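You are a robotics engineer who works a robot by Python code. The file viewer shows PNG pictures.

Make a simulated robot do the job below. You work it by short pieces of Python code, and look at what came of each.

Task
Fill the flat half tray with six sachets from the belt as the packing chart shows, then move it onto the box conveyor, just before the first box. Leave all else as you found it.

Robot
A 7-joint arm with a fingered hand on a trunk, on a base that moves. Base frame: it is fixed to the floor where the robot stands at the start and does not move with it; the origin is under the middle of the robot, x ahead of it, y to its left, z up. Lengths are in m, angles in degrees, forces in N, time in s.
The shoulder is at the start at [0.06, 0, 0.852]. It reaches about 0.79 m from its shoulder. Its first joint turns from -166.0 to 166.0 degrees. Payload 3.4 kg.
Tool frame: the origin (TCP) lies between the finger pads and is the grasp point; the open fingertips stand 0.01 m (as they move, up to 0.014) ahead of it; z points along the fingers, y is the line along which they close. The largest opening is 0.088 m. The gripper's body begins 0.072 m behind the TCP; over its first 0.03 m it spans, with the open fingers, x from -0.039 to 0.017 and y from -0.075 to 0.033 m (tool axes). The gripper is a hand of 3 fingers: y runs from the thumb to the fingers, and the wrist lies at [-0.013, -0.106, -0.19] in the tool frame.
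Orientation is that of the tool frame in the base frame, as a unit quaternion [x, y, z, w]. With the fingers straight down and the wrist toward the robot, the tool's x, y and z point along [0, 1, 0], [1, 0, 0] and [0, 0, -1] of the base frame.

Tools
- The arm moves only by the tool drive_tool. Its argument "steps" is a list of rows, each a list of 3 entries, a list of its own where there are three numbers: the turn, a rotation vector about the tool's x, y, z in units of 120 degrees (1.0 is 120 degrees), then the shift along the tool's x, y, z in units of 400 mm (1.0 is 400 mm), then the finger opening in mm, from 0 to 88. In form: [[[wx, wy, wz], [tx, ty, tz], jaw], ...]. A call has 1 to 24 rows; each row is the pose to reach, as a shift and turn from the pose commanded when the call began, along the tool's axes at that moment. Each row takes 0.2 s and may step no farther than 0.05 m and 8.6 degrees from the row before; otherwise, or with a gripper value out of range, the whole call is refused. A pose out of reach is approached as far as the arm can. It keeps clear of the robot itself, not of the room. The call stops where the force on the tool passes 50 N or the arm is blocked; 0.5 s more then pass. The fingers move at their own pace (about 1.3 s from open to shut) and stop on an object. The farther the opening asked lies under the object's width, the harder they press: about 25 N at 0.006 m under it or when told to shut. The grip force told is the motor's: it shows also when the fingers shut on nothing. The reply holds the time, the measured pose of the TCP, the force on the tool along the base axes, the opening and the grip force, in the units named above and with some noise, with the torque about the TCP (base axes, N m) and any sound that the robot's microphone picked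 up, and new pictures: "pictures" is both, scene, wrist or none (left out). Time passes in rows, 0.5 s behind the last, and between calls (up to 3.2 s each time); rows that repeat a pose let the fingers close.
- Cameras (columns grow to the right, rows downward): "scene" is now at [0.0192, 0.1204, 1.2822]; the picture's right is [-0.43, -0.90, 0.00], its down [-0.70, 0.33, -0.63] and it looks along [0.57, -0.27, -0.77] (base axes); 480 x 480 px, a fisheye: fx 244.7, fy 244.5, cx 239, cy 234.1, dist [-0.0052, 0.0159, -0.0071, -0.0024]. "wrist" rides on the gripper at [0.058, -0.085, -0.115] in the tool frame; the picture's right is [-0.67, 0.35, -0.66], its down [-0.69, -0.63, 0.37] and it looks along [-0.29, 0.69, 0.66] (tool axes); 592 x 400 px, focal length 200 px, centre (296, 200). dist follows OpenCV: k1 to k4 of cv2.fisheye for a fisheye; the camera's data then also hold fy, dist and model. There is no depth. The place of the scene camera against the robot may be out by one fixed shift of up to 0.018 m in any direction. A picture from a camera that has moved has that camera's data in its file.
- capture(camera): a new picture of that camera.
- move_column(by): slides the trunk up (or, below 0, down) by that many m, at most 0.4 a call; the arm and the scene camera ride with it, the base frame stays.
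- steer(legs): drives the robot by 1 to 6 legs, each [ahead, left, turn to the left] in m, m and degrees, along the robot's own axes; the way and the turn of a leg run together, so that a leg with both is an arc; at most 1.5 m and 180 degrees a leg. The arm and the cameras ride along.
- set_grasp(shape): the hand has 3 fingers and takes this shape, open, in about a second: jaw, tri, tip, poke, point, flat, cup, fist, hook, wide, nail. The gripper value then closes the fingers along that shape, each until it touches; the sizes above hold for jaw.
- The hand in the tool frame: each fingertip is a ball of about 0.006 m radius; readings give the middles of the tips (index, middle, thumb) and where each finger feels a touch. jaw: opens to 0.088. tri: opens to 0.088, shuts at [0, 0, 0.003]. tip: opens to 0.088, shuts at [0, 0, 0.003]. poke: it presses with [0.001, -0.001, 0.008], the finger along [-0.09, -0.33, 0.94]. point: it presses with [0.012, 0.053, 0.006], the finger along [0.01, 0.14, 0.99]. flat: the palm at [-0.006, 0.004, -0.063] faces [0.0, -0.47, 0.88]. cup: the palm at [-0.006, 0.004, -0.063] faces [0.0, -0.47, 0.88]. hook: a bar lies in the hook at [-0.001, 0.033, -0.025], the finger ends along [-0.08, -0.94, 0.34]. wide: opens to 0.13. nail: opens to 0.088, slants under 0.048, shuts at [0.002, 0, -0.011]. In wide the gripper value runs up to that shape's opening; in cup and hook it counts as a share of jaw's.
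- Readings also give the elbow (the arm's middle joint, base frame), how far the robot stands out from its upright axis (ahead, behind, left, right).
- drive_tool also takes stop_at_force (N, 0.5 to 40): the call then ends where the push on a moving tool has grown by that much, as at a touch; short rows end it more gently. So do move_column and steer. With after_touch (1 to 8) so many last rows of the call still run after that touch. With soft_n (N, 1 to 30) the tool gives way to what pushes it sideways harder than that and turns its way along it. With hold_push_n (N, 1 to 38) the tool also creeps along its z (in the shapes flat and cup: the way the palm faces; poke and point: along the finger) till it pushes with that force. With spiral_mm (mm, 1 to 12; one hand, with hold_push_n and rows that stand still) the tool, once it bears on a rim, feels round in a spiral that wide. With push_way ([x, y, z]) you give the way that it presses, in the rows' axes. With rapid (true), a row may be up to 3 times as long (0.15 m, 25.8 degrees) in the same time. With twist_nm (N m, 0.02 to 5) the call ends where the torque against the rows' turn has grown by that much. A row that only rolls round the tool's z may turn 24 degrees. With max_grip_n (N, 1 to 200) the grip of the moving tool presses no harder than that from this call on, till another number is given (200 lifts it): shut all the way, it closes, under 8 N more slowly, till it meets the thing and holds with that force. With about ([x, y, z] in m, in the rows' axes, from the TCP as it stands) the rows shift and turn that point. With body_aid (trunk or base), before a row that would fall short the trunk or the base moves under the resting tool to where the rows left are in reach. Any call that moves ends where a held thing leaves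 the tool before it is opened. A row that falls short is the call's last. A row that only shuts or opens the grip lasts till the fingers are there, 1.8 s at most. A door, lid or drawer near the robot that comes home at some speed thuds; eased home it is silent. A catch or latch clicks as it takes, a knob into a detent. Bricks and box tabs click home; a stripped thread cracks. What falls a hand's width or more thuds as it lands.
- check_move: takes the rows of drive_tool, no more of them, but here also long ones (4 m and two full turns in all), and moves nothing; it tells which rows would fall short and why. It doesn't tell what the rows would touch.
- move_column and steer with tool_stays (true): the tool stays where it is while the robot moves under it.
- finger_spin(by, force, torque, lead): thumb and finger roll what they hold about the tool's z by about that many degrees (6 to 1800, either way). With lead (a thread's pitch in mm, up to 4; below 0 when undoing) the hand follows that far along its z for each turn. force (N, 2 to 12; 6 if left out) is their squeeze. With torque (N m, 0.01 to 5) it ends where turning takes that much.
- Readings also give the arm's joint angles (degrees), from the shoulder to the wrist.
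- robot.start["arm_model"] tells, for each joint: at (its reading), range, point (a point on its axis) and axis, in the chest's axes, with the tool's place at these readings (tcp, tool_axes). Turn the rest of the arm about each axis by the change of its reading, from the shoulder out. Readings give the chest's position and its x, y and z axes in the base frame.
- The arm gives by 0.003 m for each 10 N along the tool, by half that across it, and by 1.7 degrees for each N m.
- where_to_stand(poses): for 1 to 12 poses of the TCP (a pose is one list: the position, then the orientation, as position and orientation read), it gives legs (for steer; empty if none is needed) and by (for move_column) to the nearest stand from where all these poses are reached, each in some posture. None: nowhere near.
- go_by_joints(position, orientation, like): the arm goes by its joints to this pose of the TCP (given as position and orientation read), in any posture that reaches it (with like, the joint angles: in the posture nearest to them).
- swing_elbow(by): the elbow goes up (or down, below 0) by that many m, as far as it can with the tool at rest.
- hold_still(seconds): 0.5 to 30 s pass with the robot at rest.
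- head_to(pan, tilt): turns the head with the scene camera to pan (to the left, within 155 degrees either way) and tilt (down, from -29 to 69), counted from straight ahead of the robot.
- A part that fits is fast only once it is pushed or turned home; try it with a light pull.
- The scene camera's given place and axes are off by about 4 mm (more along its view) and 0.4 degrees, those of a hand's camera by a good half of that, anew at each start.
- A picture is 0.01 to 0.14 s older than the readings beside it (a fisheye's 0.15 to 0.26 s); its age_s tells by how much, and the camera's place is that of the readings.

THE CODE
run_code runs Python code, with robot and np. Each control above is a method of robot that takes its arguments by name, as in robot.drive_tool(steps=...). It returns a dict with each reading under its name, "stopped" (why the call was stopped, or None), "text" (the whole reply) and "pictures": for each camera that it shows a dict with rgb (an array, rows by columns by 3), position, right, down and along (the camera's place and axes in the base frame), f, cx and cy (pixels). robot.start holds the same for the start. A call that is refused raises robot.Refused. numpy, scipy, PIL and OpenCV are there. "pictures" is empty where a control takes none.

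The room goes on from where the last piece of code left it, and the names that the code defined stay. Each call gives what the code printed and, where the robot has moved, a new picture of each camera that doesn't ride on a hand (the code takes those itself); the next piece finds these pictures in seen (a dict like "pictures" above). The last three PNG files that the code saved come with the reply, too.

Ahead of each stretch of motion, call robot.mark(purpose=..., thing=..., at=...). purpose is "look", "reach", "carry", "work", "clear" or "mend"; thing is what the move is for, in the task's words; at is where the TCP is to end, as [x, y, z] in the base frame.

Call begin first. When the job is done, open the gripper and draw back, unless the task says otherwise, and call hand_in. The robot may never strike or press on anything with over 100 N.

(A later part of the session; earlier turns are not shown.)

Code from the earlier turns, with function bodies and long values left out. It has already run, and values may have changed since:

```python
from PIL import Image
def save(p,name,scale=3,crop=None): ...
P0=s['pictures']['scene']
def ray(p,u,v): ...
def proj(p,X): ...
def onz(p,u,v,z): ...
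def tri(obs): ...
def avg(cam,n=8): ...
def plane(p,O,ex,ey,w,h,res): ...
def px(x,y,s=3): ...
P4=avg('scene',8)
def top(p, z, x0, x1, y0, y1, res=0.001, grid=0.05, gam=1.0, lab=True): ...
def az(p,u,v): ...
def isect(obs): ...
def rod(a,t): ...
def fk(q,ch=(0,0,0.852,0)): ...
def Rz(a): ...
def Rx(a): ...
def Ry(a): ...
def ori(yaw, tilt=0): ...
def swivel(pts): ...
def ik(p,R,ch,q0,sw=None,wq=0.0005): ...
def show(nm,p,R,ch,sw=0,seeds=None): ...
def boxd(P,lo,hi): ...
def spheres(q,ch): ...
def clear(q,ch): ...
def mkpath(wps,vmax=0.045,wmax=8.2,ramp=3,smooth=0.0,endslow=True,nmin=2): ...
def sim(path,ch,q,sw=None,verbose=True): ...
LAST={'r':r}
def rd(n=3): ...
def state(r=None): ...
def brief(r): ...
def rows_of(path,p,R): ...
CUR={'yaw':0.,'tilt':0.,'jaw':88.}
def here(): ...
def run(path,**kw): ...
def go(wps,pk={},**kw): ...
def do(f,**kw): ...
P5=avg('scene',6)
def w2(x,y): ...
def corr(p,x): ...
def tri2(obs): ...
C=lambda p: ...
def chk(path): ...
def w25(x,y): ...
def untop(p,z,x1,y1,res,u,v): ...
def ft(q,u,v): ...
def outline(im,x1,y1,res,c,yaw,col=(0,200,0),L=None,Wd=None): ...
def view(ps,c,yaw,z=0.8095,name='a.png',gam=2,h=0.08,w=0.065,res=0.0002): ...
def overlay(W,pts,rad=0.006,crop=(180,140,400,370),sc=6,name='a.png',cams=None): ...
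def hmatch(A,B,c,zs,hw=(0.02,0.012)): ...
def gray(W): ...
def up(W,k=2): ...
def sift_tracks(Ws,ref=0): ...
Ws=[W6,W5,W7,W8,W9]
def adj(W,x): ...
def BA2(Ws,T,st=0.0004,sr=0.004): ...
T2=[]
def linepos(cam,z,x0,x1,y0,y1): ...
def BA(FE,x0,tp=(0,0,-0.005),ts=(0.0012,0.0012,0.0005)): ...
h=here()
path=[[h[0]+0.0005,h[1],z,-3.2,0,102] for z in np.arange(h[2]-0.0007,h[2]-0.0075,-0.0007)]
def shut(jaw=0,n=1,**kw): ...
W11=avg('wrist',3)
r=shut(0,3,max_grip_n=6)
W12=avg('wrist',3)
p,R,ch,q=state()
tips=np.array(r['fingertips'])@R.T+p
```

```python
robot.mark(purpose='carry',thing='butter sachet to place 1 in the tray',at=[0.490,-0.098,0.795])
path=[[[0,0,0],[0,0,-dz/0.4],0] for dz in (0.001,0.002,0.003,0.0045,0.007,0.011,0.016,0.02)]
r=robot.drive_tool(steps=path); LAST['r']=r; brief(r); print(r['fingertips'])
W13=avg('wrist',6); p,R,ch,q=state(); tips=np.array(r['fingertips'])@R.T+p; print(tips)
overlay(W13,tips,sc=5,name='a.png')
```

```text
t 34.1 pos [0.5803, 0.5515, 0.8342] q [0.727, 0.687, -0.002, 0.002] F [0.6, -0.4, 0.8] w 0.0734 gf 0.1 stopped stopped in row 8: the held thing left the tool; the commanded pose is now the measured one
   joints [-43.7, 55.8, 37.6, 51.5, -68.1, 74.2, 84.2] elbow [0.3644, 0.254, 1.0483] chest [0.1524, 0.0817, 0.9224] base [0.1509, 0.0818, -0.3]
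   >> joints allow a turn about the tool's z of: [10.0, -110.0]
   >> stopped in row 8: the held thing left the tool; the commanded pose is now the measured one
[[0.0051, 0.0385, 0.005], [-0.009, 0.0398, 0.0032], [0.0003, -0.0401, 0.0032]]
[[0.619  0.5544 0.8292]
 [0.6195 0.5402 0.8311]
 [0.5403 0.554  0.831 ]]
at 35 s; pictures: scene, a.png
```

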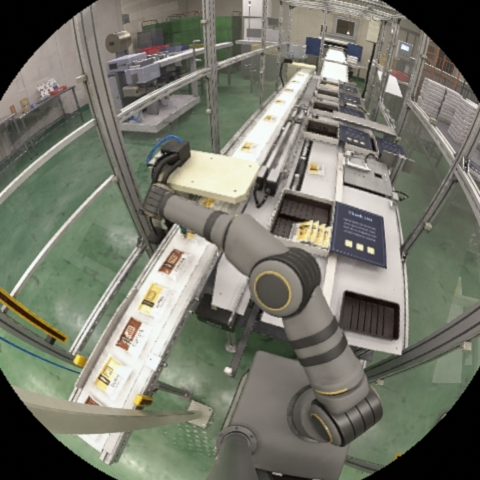

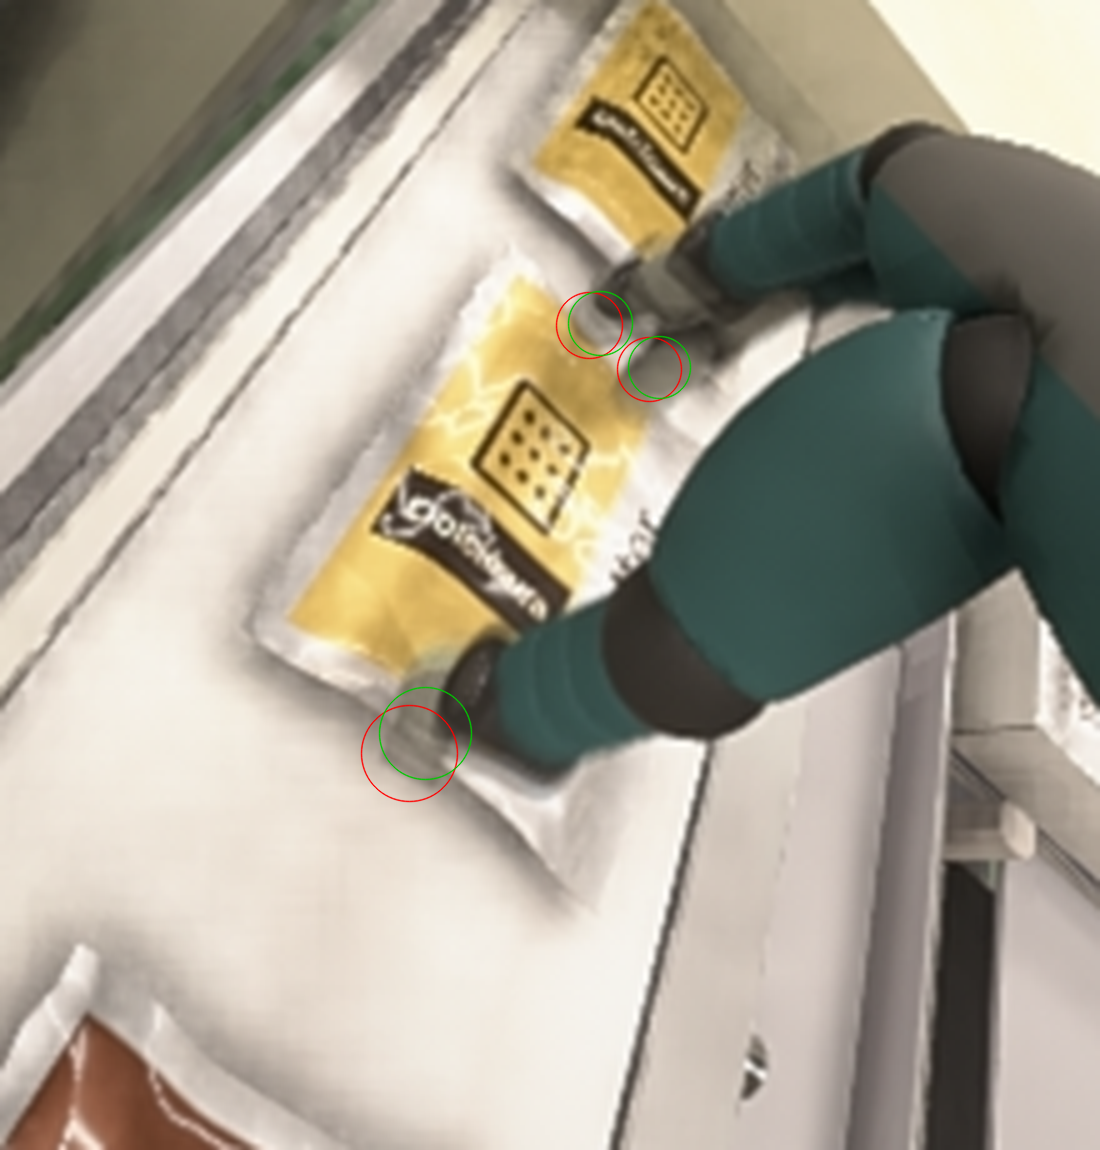

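```python
W14=avg('wrist',4)
cs,X,res=BA2(Ws,T2)
ims=[top(c,0.810,0.48,0.72,0.42,0.51,0.0003,0.01,gam=2) for c in (cs[1],cs[0],cs[4],cs[2])]
Image.fromarray(np.hstack(ims)).save('a.png')
import matplotlib; matplotlib.use('Agg'); import matplotlib.pyplot as plt
fig,ax=plt.subplots(2,1,figsize=(14,10))
for c,nm in zip((cs[1],cs[0],cs[4],cs[2]),('W5','W6','W9','W7')):
    im=top(c,0.810,0.50,0.525,0.43,0.50,0.0001,0).astype(float).mean(2).mean(0); ax[0].plot(0.50-np.arange(len(im))*0.0001,im,label=nm+str(c['position'].round(3)))
    im=top(c,0.810,0.52,0.60,0.585,0.63,0.0001,0).astype(float).mean(2).mean(0); ax[1].plot(0.63-np.arange(len(im))*0.0001,im,label=nm)
ax[0].legend(); ax[0].grid(); ax[1].grid(); fig.savefig('b.png'); plt.close()
save(W14,'c.png',2.5)
```

```text
median res 0.19091712688952633
[[ 0.09 -0.27  0.76 -0.01  0.05  0.05]
 [-0.54  0.19 -0.12 -0.09  0.06 -0.03]
 [ 0.17  0.06 -0.44  0.03 -0.03 -0.02]
 [ 0.33 -0.63 -0.43  0.02 -0.05  0.05]
 [-0.15  0.69  0.17  0.02 -0.05 -0.08]]
Traceback (most recent call last):
  File "code36", line 6, in <module>
    import matplotlib; matplotlib.use('Agg'); import matplotlib.pyplot as plt
    ^^^^^^^^^^^^^^^^^
ModuleNotFoundError: No module named 'matplotlib'
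at 37 s; pictures: a.png
```

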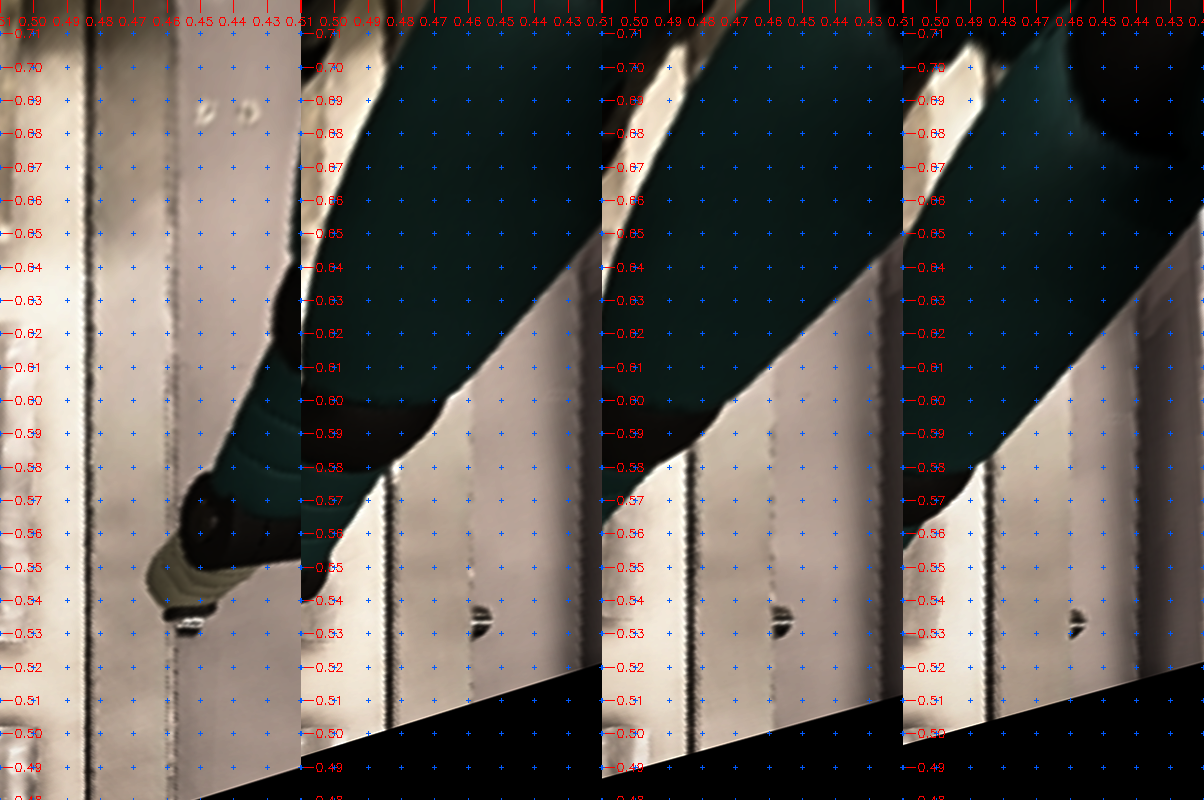

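```python
view([W14],(0.583,0.537),-3,z=0.8145,name='a.png')
save(W14,'b.png',5,(180,140,400,370))
Image.fromarray(np.hstack([top(C(q),0.795,-0.1,0.72,0.40,0.52,0.0006,0.02) for q in (P0,P4,P5)])).save('c.png')
```

```text
at 37 s; pictures: a.png, b.png, c.png
```

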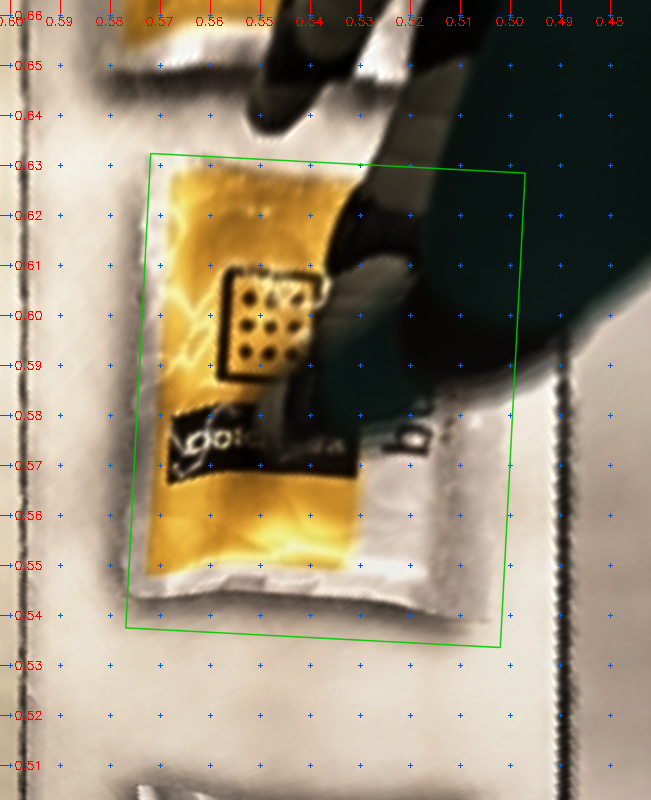

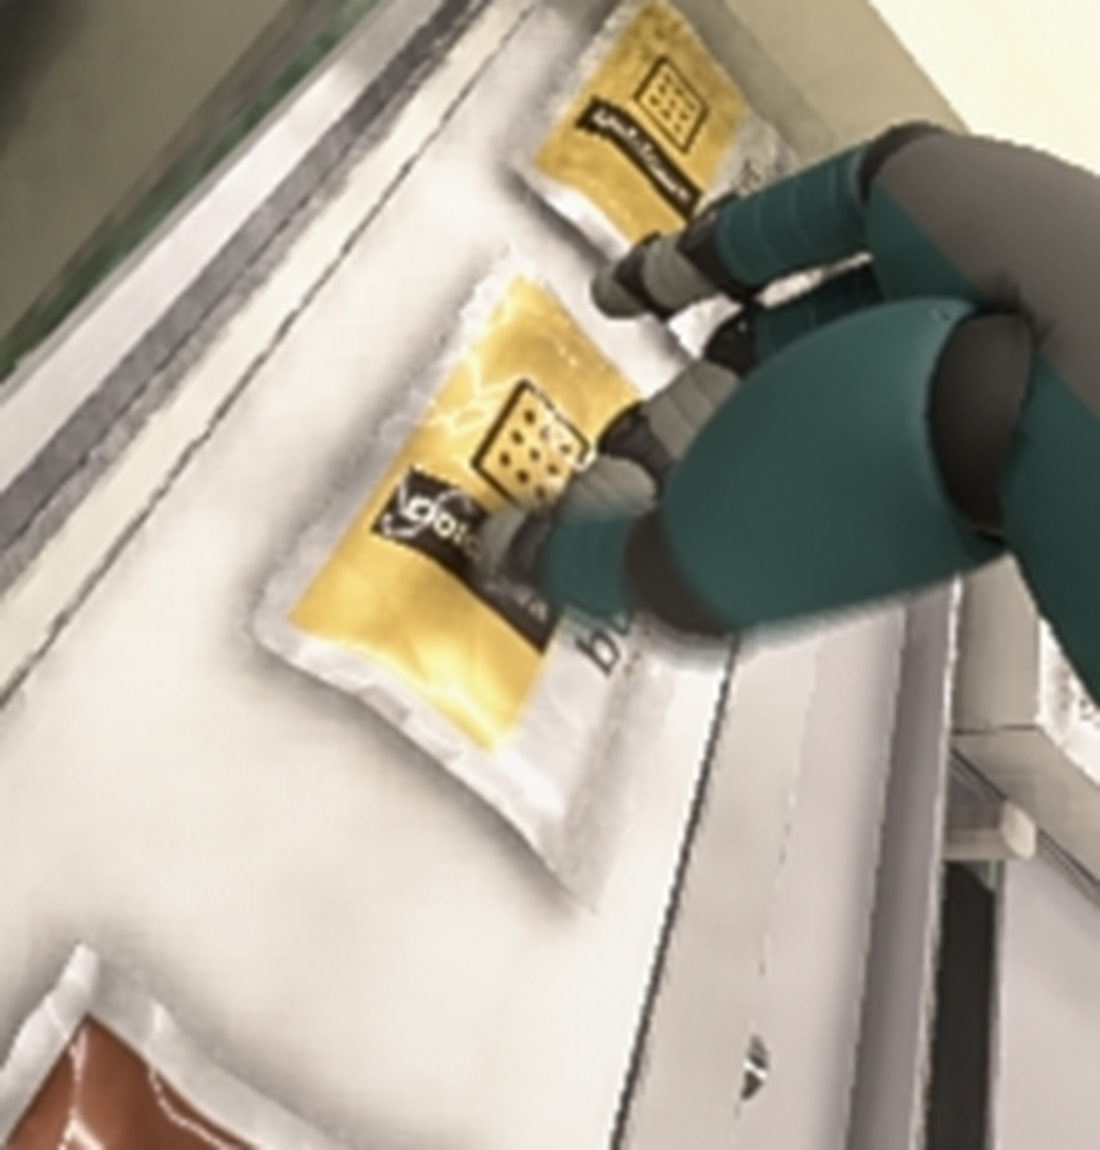

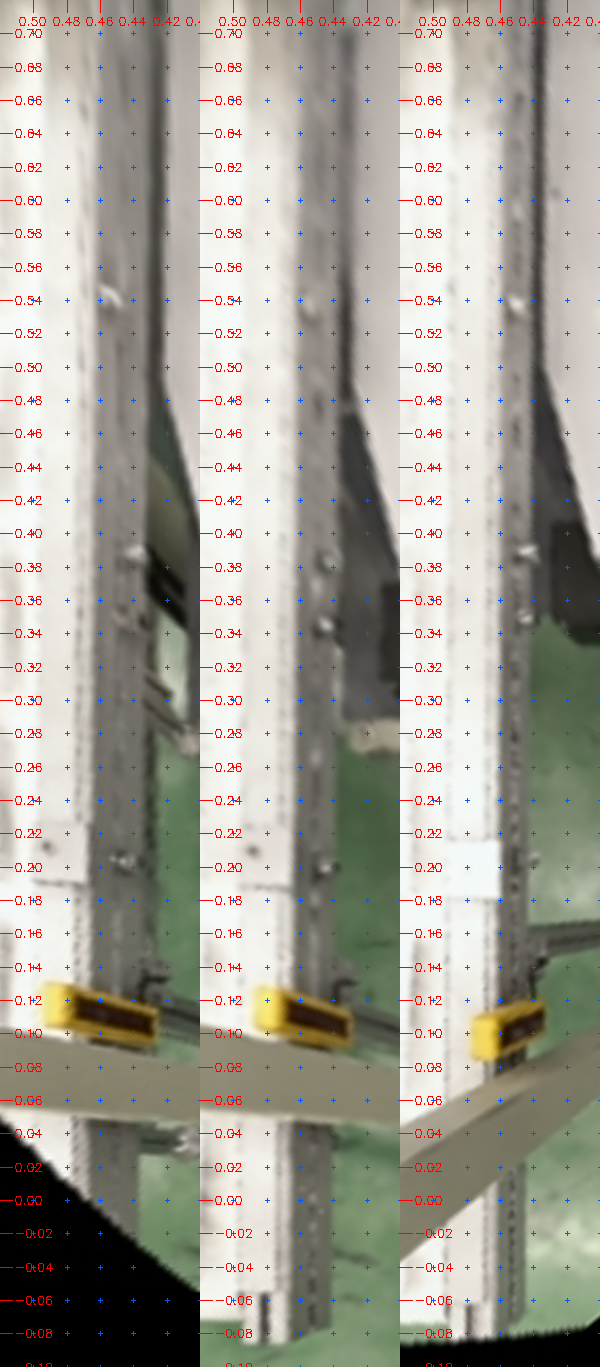

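```python
robot.mark(purpose='work',thing='butter sachet, slid to the belt edge',at=[0.567,0.475,0.829])
CUR['jaw']=0
r=run(np.array([[0.583,0.549,0.835,-2.5,0,26],[0.5875,0.5465,0.834,-2.5,0,26],[0.5875,0.5465,0.832,-2.5,0,26]])); print(r['fingertips'])
h=here()
pts=[(0,0)]*3+[(-0.001,-0.003),(-0.003,-0.009),(-0.006,-0.018),(-0.009,-0.028),(-0.012,-0.037),(-0.013,-0.042)]
r=run(np.array([[h[0]+a,h[1]+b,h[2],-2.5,0,26] for a,b in pts]),hold_push_n=3); print(r['fingertips'])
W15=avg('wrist',4)
view([W15],(0.5745,0.4965),-2.5,z=0.8145,name='a.png')
save(W15,'b.png',5,(180,140,400,370))
```

```text
t 38.6 pos [0.5888, 0.5479, 0.8314] q [0.723, 0.691, -0.001, 0.001] F [0.3, -0.1, -0.1] w 0.0252 gf 0.1 stopped None
   joints [-42.1, 55.2, 37.6, 53.1, -68.0, 72.4, 83.6] elbow [0.3712, 0.2464, 1.0465] chest [0.1524, 0.0817, 0.9224] base [0.1509, 0.0818, -0.3]
   >> touch: [[0.0073, 0.0204, 0.0103], -, -]
   >> joints allow a turn about the tool's z of: [10.0, -110.0]
[[0.0047, 0.0196, 0.0042], [-0.0089, 0.0189, 0.0035], [0.0002, -0.0201, 0.0029]]
t 41.1 pos [0.5751, 0.5052, 0.8298] q [0.723, 0.691, 0.0, 0.0] F [-0.8, 0.2, 0.8] w 0.0257 gf 0.1 stopped None
   joints [-34.4, 44.0, 38.0, 73.6, -66.3, 66.4, 90.3] elbow [0.3679, 0.2116, 1.0906] chest [0.1523, 0.0816, 0.9224] base [0.1509, 0.0818, -0.3]
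   >> touch: [[0.0076, 0.02, 0.0091], -, -]
   >> joints allow a turn about the tool's z of: [40.0, -130.0]
[[0.0049, 0.02, 0.0033], [-0.0089, 0.0189, 0.0035], [0.0002, -0.0201, 0.0029]]
at 41 s; pictures: scene, a.png, b.png
```

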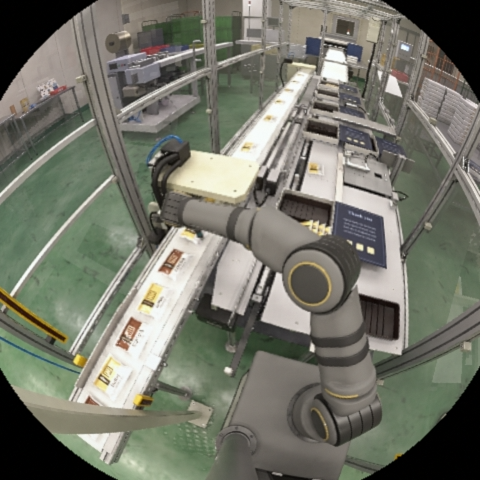

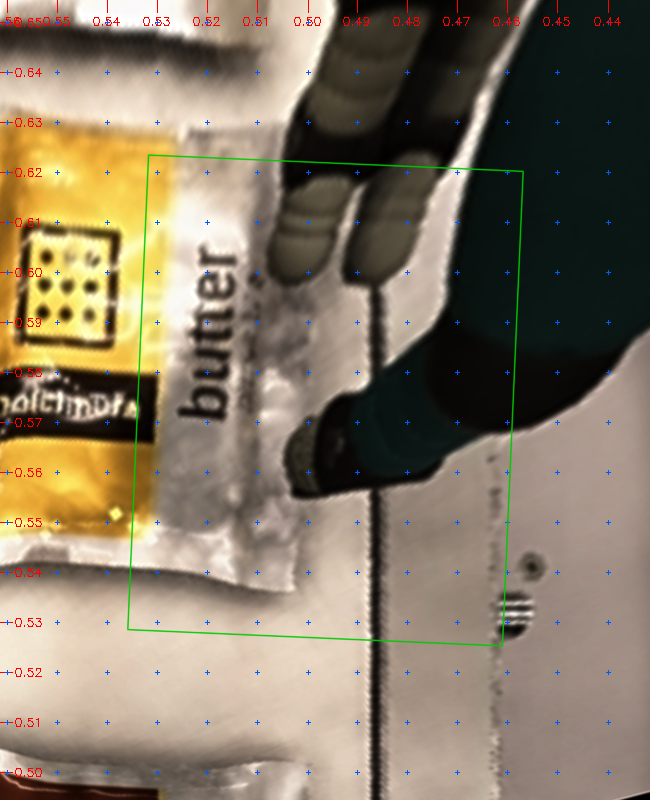

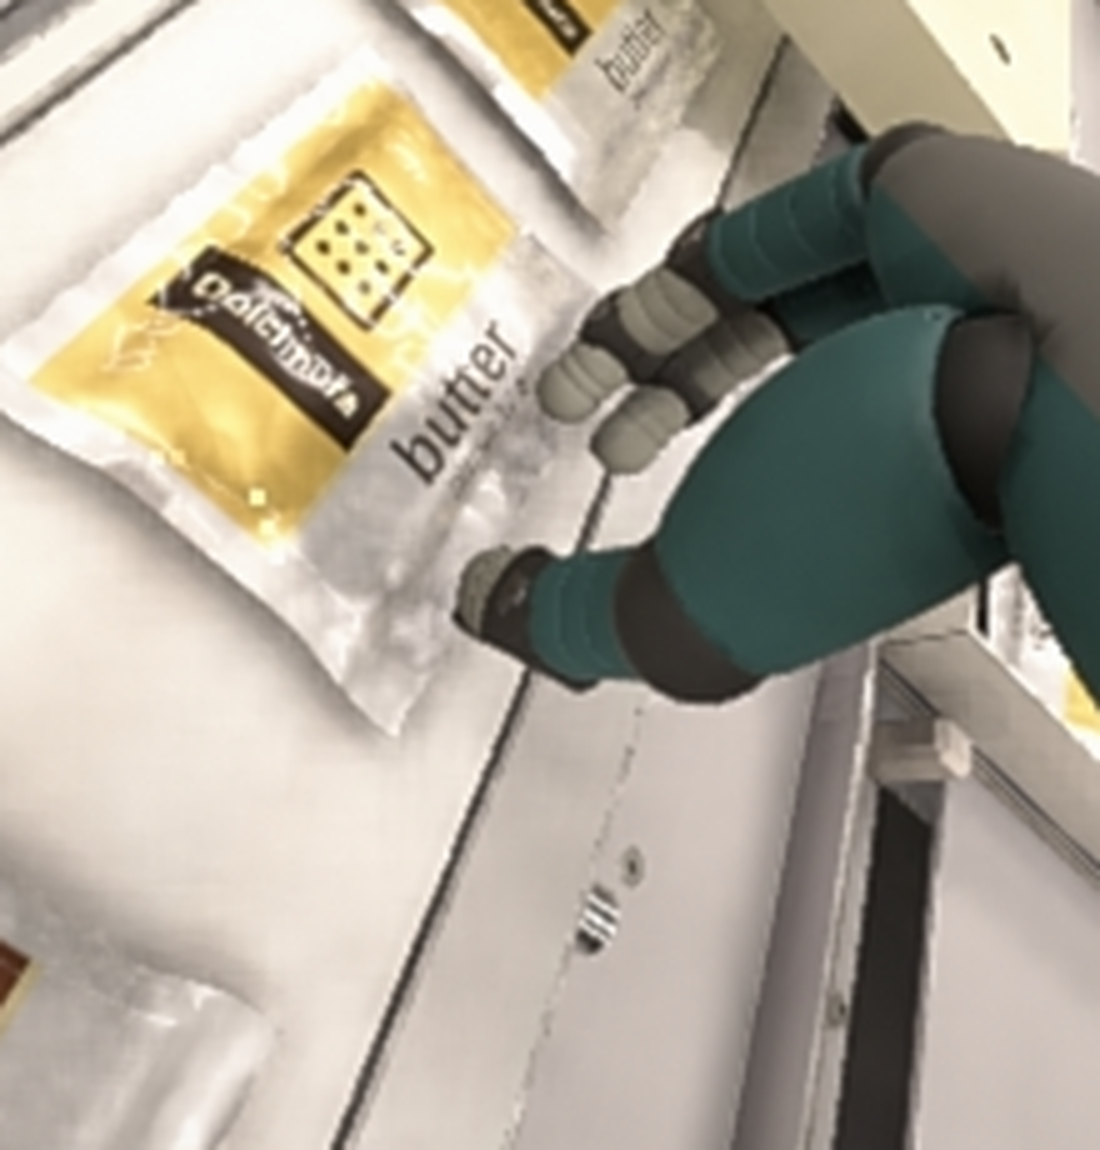

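```python
robot.mark(purpose='work',thing='butter sachet, pushed to the belt edge',at=[0.587,0.516,0.821])
h=here(); p,R,ch,q=state()
path=mkpath([h,[0.577,0.52,0.841,0,0,32],[0.585,0.575,0.841,7,0,48],[0.587,0.591,0.834,8.4,0,50],[0.587,0.591,0.8215,8.4,0,50]],vmax=0.022)
sim(path,ch,q); c=chk(path)
r=run(path); print(r['fingertips'])
p,R,ch,q=state(); tips=np.array(r['fingertips'])@R.T+p; print(tips)
W16=avg('wrist',3); overlay(W16,tips,sc=5,name='a.png')
```

```text
rows 7 bad 0 qend [-47.  63.  38.  40. -69.  69.  71.] qmin [-47.  44.  38.  39. -69.  67.  70.] qmax [-35.  63.  39.  73. -66.  70.  89.] maxstep [ 4.  6.  0. 11.  1.  1.  6.]
  near: {'coverblock': (0.025, 'palm')}
check: every row is in reach
fingertips at the last pose, as now bent (base frame): [[0.605, 0.599, 0.818], [0.607, 0.585, 0.818], [0.567, 0.588, 0.818]]
t 42.8 pos [0.5871, 0.591, 0.8242] q [0.653, 0.758, 0.0, 0.002] F [-1.3, -1.9, 6.4] w 0.0489 gf 0.0 stopped None
   joints [-47.9, 63.2, 37.2, 38.9, -67.5, 69.0, 70.0] elbow [0.3594, 0.2759, 1.0161] chest [0.1519, 0.0812, 0.9226] base [0.1509, 0.0818, -0.3]
   >> touch: [[0.0081, 0.0322, 0.0092], -, -]
   >> joints allow a turn about the tool's z of: [10.0, -80.0]
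[[0.005, 0.0297, 0.0032], [-0.0089, 0.0313, 0.0032], [-0.0003, -0.0327, 0.0031]]
[[0.6157 0.6003 0.8211]
 [0.6194 0.5868 0.8211]
 [0.5548 0.5859 0.821 ]]
at 43 s; pictures: scene, a.png
```

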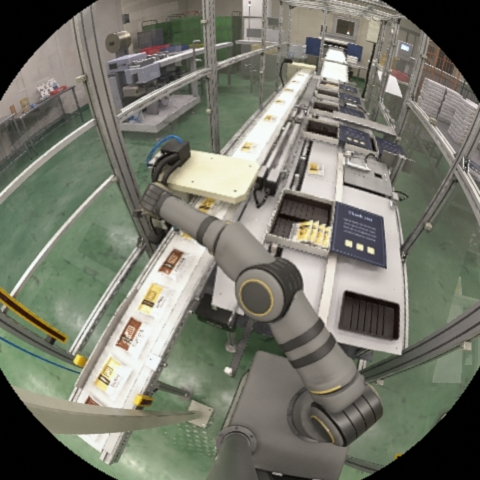

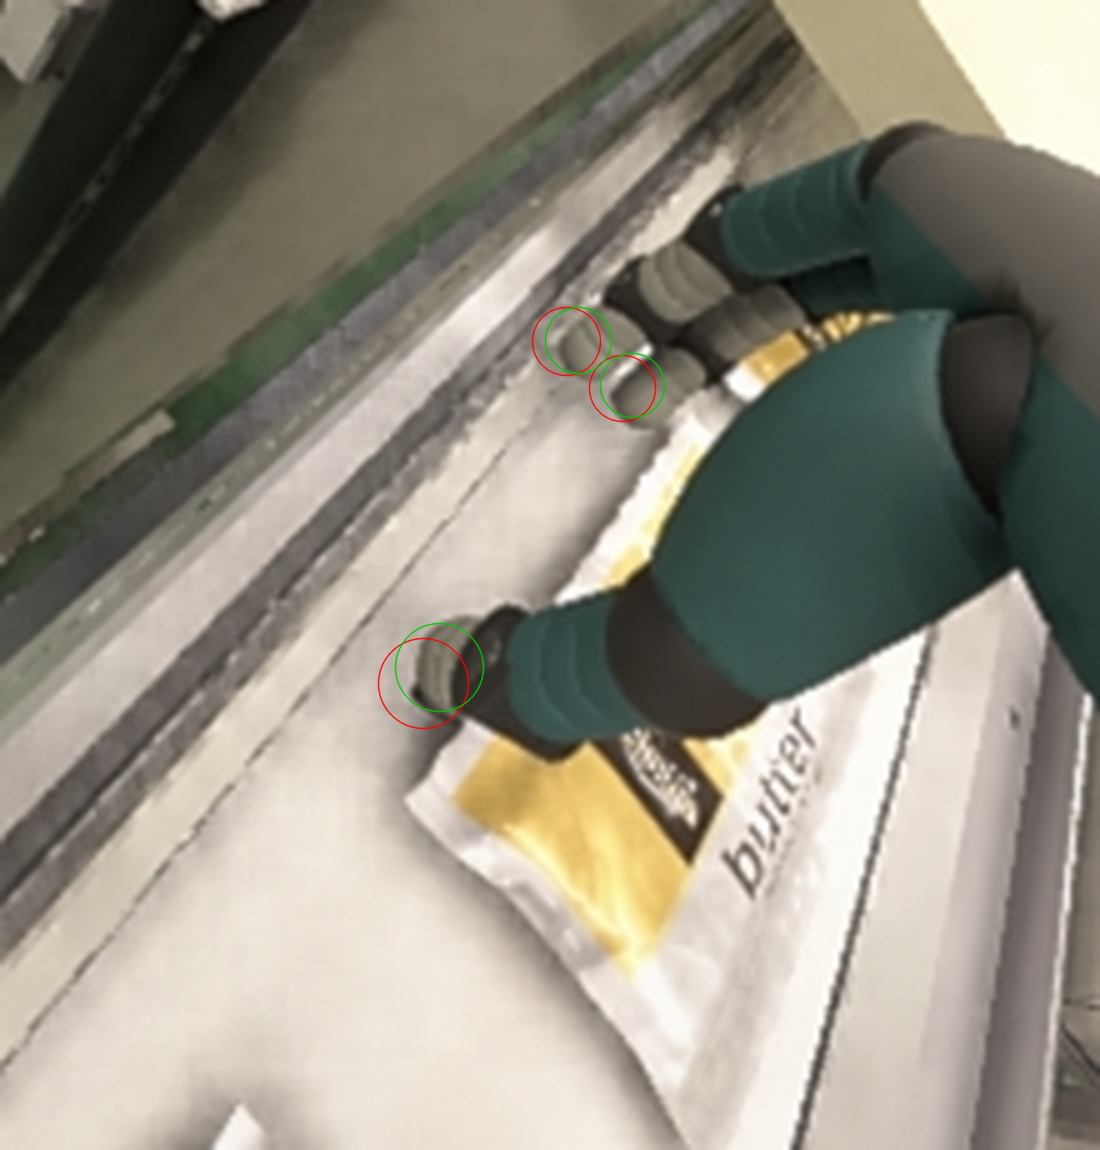

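```python
def runref(path,ref,**kw):
    r=robot.drive_tool(steps=rows_of(path,np.array(ref[:3]),ori(ref[3],ref[4])),**kw); LAST['r']=r
    CUR.update(yaw=path[-1][3],tilt=path[-1][4],jaw=path[-1][5]); brief(r); return r
ref=[0.5875,0.5912,0.8218,8.4,0]
path=[[0.5875,0.591,0.8245,8.2,-5,50],[0.5875,0.5905,0.8245,8,-12,50],[0.5875,0.5895,0.8238,7.8,-19,50],[0.5875,0.5885,0.8228,7.7,-24,50]]
for y in (0.586,0.581,0.573,0.563,0.553,0.545,0.541): path.append([0.5875,y,0.8226,7.7,-24,50])
path=np.array(path); p,R,ch,q=state(); sim(path,ch,q)
r=runref(path,ref); print(r['fingertips'])
p,R,ch,q=state(); tips=np.array(r['fingertips'])@R.T+p; print(tips)
W17=avg('wrist',4); overlay(W17,tips,sc=5,name='a.png'); view([W17],(0.587,0.495),0,z=0.8153,name='b.png')
```

```text
rows 11 bad 0 qend [-27.  37.  35.  90. -76.  31. 108.] qmin [-43.  37.  35.  50. -76.  31.  77.] qmax [-27.  58.  38.  90. -68.  62. 108.] maxstep [ 5.  5.  1. 11.  3.  9.  9.]
  near: {'coverblock': (0.03, 'palm'), 'belt': (0.059, 'palm')}
t 45.5 pos [0.5875, 0.5414, 0.8218] q [0.642, 0.737, 0.158, -0.137] F [-0.9, 0.3, 2.5] w 0.0509 gf 0.1 stopped None
   joints [-26.8, 37.5, 35.0, 89.8, -76.5, 30.5, 108.2] elbow [0.3647, 0.1789, 1.1144] chest [0.1522, 0.0815, 0.9227] base [0.1509, 0.0818, -0.3]
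   >> touch: [-, [-0.0134, 0.0309, 0.0103], [-0.0049, -0.0341, 0.0087]]
   >> joints allow a turn about the tool's z of: [70.0, -130.0]
[[0.0056, 0.0315, 0.0027], [-0.0096, 0.0324, 0.0033], [-0.0003, -0.0327, 0.0031]]
[[0.6179 0.5515 0.8234]
 [0.6209 0.5381 0.8167]
 [0.5552 0.5383 0.817 ]]
at 45 s; pictures: scene, a.png, b.png
```

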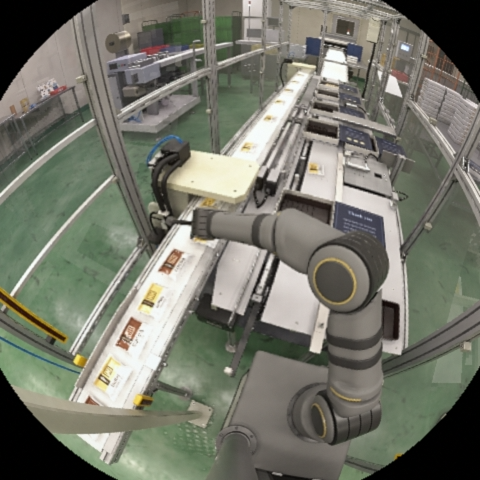

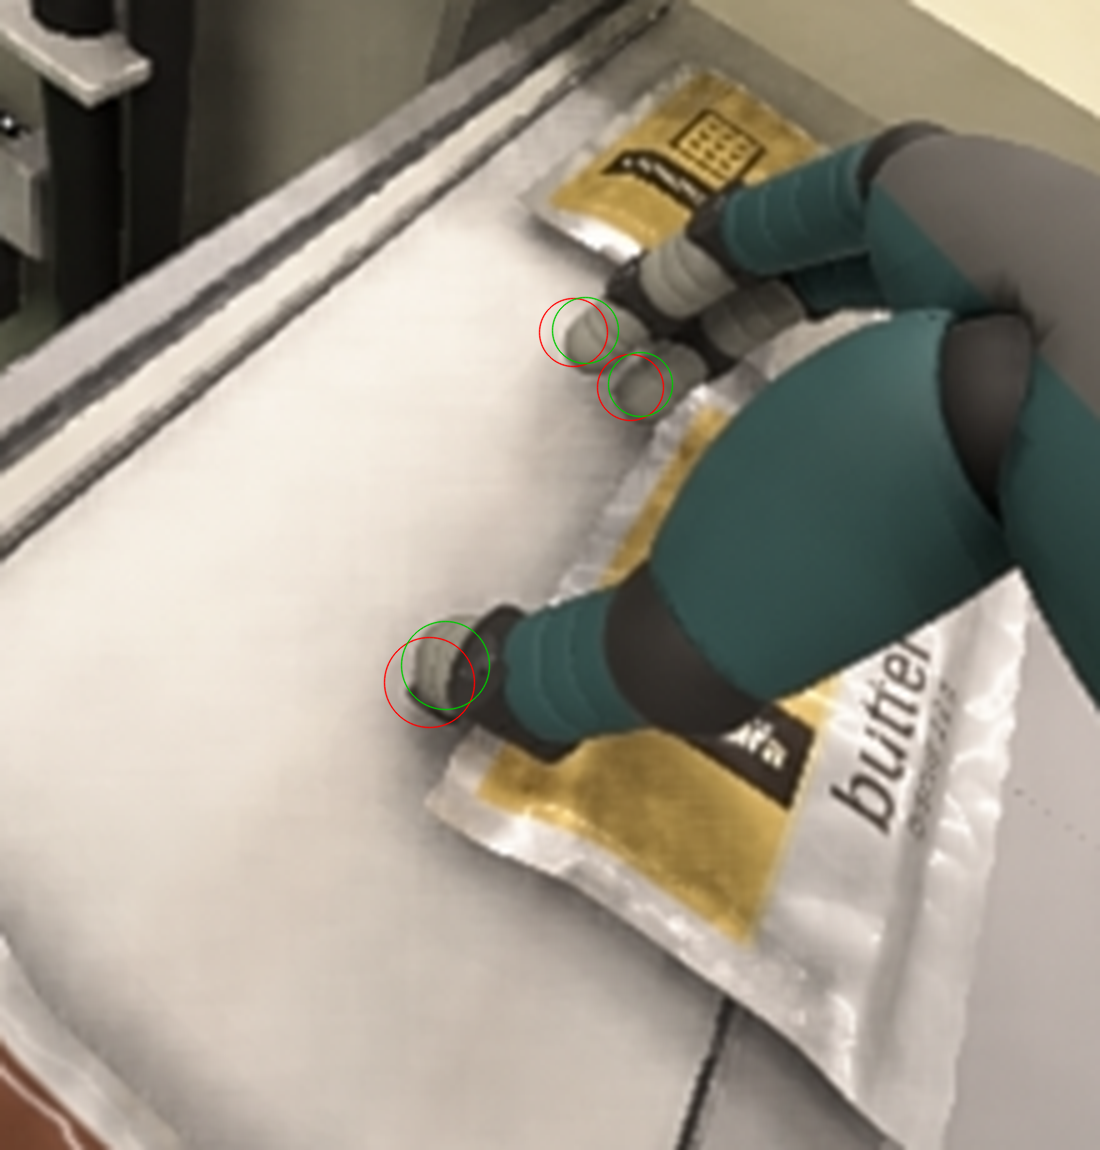

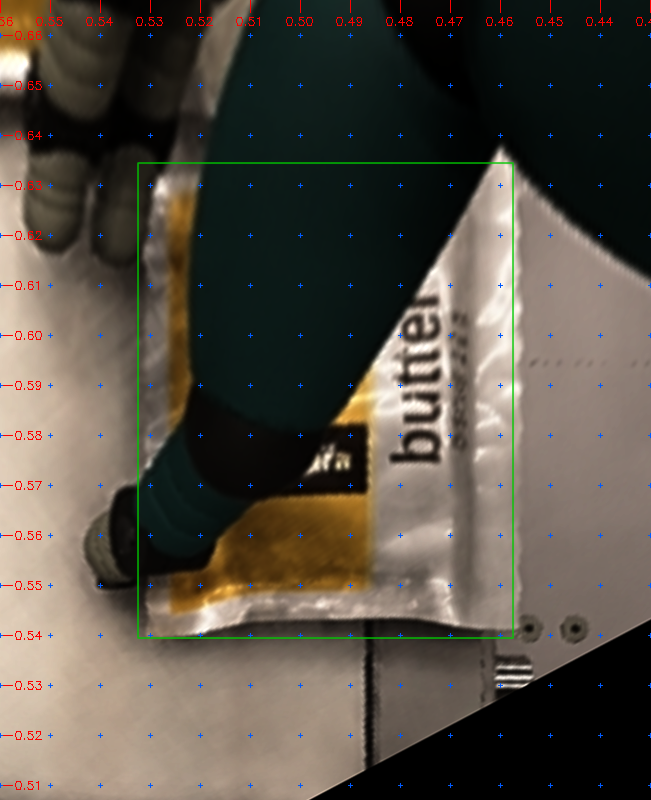

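```python
h=here()
path=[[0.5875,y,0.8228,7.7,-24,50] for y in (0.538,0.532,0.525,0.519,0.5155,0.5145)]
path+=[[0.5875,0.5165,0.825,7.7,-24,50],[0.5875,0.518,0.834,7,-22,56]]
path=np.vstack([path,mkpath([path[-1],[0.5875,0.49,0.843,3,-9,96],[0.5875,0.448,0.834,0,0,108]],vmax=0.02,wmax=7,ramp=2)])
p,R,ch,q=state(); sim(path,ch,q)
r=run(path); print(r['fingertips'])
W18=avg('wrist',4); p,R,ch,q=state(); tips=np.array(r['fingertips'])@R.T+p; print(tips)
overlay(W18,tips,sc=5,name='a.png',crop=(140,120,400,370)); view([W18],(0.5875,0.466),0,z=0.8153,name='b.png')
```

```text
rows 14 bad 0 qend [-24.  33.  38.  89. -64.  57.  88.] qmin [-26.  33.  35.  87. -77.  27.  88.] qmax [-23.  37.  39.  96. -63.  57. 110.] maxstep [1. 1. 2. 3. 4. 8. 6.]
  near: {'belt': (0.059, 'palm')}
t 48.8 pos [0.585, 0.4468, 0.8329] q [0.708, 0.707, 0.0, -0.001] F [1.1, -0.1, -1.0] w 0.107 gf 0.1 stopped None
   joints [-23.9, 33.2, 38.7, 89.3, -63.3, 57.0, 88.0] elbow [0.3544, 0.1666, 1.1231] chest [0.1521, 0.0804, 0.9211] base [0.1509, 0.0818, -0.3]
   >> joints allow a turn about the tool's z of: [70.0, -140.0]
[[0.0049, 0.0592, -0.003], [-0.0097, 0.0601, -0.0036], [-0.0004, -0.0593, -0.0039]]
[[0.6442 0.4516 0.8358]
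 [0.6451 0.437  0.8364]
 [0.5257 0.4465 0.8369]]
at 49 s; pictures: scene, a.png, b.png
```

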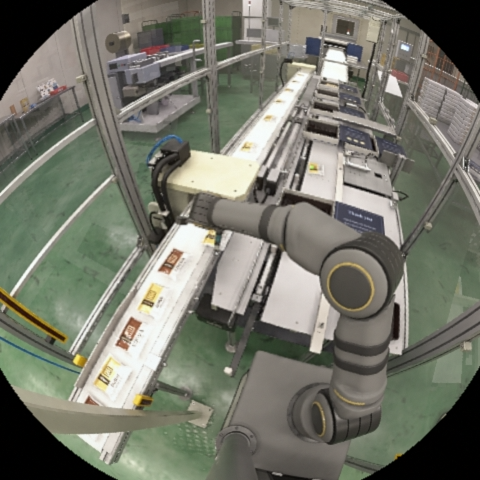

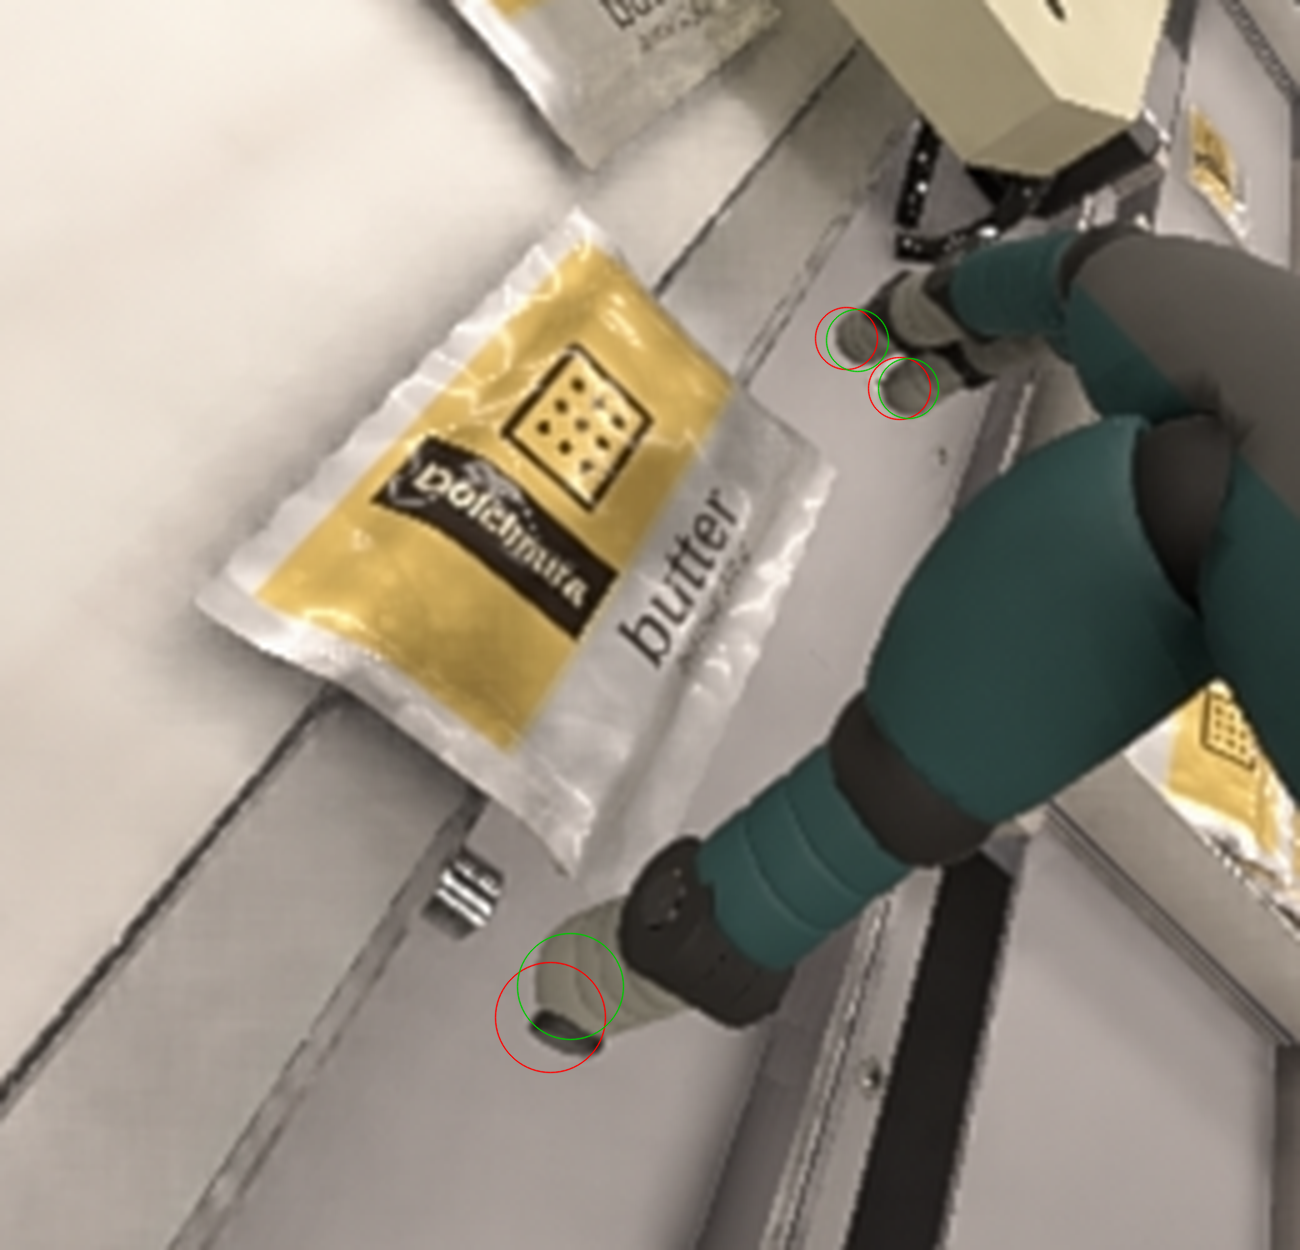

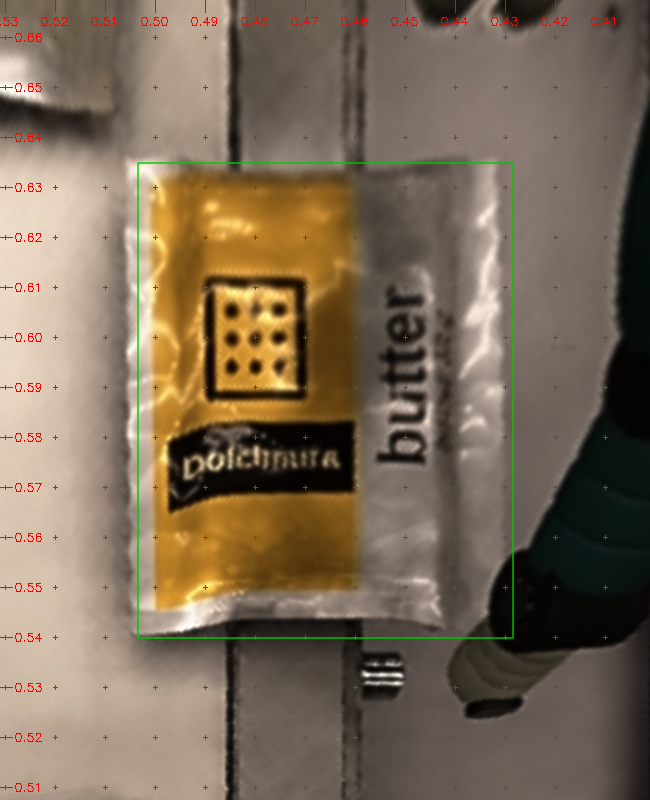

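```python
robot.mark(purpose='reach',thing='butter sachet, by its overhanging side',at=[0.5885,0.4475,0.8125])
path=[[0.5875,0.4473,0.830,0,0,108],[0.5885,0.4473,0.825,0,0,108],[0.5885,0.4473,0.820,0,0,108],[0.5885,0.4473,0.816,0,0,108],[0.5885,0.4473,0.8135,0,0,108],[0.5885,0.4473,0.8125,0,0,108]]
r=run(np.array(path),stop_at_force=3); print(r['fingertips'])
if r['stopped'] is None and 'touch' not in r:
    r=shut(0,5,max_grip_n=6)
W19=avg('wrist',3); p,R,ch,q=state(); tips=np.array(r['fingertips'])@R.T+p; print(tips)
overlay(W19,tips,sc=5,name='a.png',crop=(140,120,400,370))
```

```text
t 50.4 pos [0.5911, 0.4468, 0.8135] q [0.708, 0.706, 0.0, -0.001] F [0.0, 0.4, 0.1] w 0.1069 gf 0.1 stopped None
   joints [-24.8, 35.3, 37.0, 89.7, -65.4, 55.2, 90.2] elbow [0.3594, 0.1704, 1.1173] chest [0.1521, 0.0804, 0.9211] base [0.1509, 0.0818, -0.3]
   >> joints allow a turn about the tool's z of: [70.0, -140.0]
[[0.0049, 0.0592, -0.003], [-0.0097, 0.0601, -0.0036], [-0.0004, -0.06, -0.0036]]
t 52.5 pos [0.591, 0.4467, 0.8135] q [0.708, 0.706, 0.0, -0.001] F [-0.6, -0.5, -0.6] w 0.0789 gf 0.1 stopped None
   joints [-24.8, 35.3, 37.0, 89.7, -65.5, 55.2, 90.2] elbow [0.3594, 0.1704, 1.1173] chest [0.1521, 0.0803, 0.9211] base [0.1509, 0.0818, -0.3]
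   >> mean force: [-0.02, -0.46, 0.27]
   >> touch: [-, -, [0.0028, -0.0477, 0.0043]]
   >> joints allow a turn about the tool's z of: [70.0, -140.0]
   tips [[0.0055, 0.0522, 0.0019], [-0.009, 0.0317, 0.0025], [-0.0009, -0.0524, 0.0011]]
[[0.6432 0.4521 0.8115]
 [0.6227 0.4376 0.8109]
 [0.5386 0.4459 0.8125]]
at 52 s; pictures: scene, a.png
```

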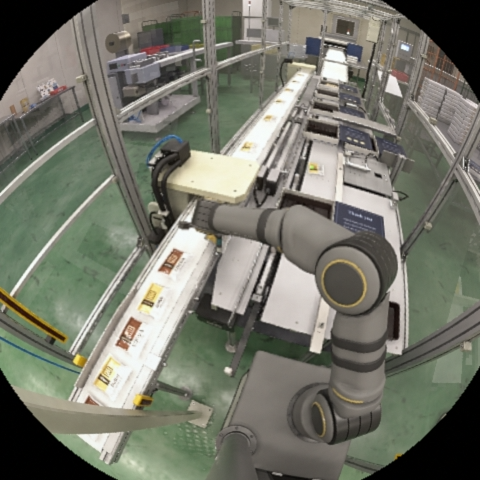

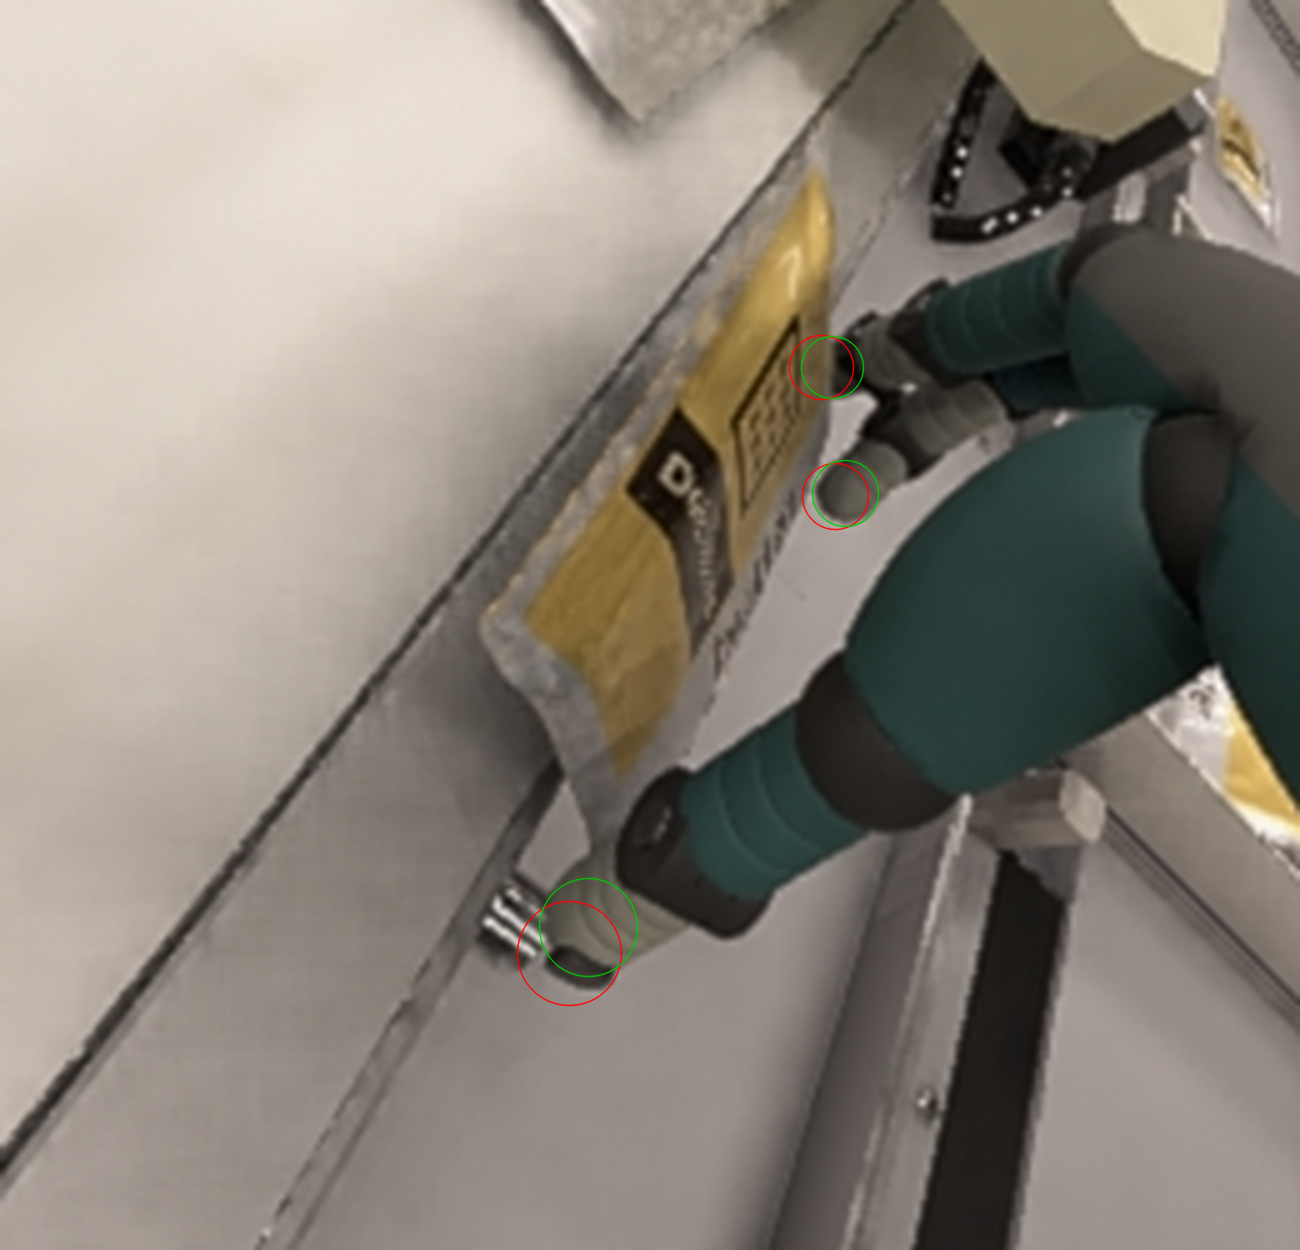

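```python
c=robot.capture(camera='wrist'); print(c['text'])
W20=avg('wrist',4); P7=avg('scene',4)
save(W20,'a.png',5,(140,120,400,370)); save(P7,'b.png',10,(160,180,260,290))
```

```text
taken
at 52 s; pictures: a.png, b.png
```

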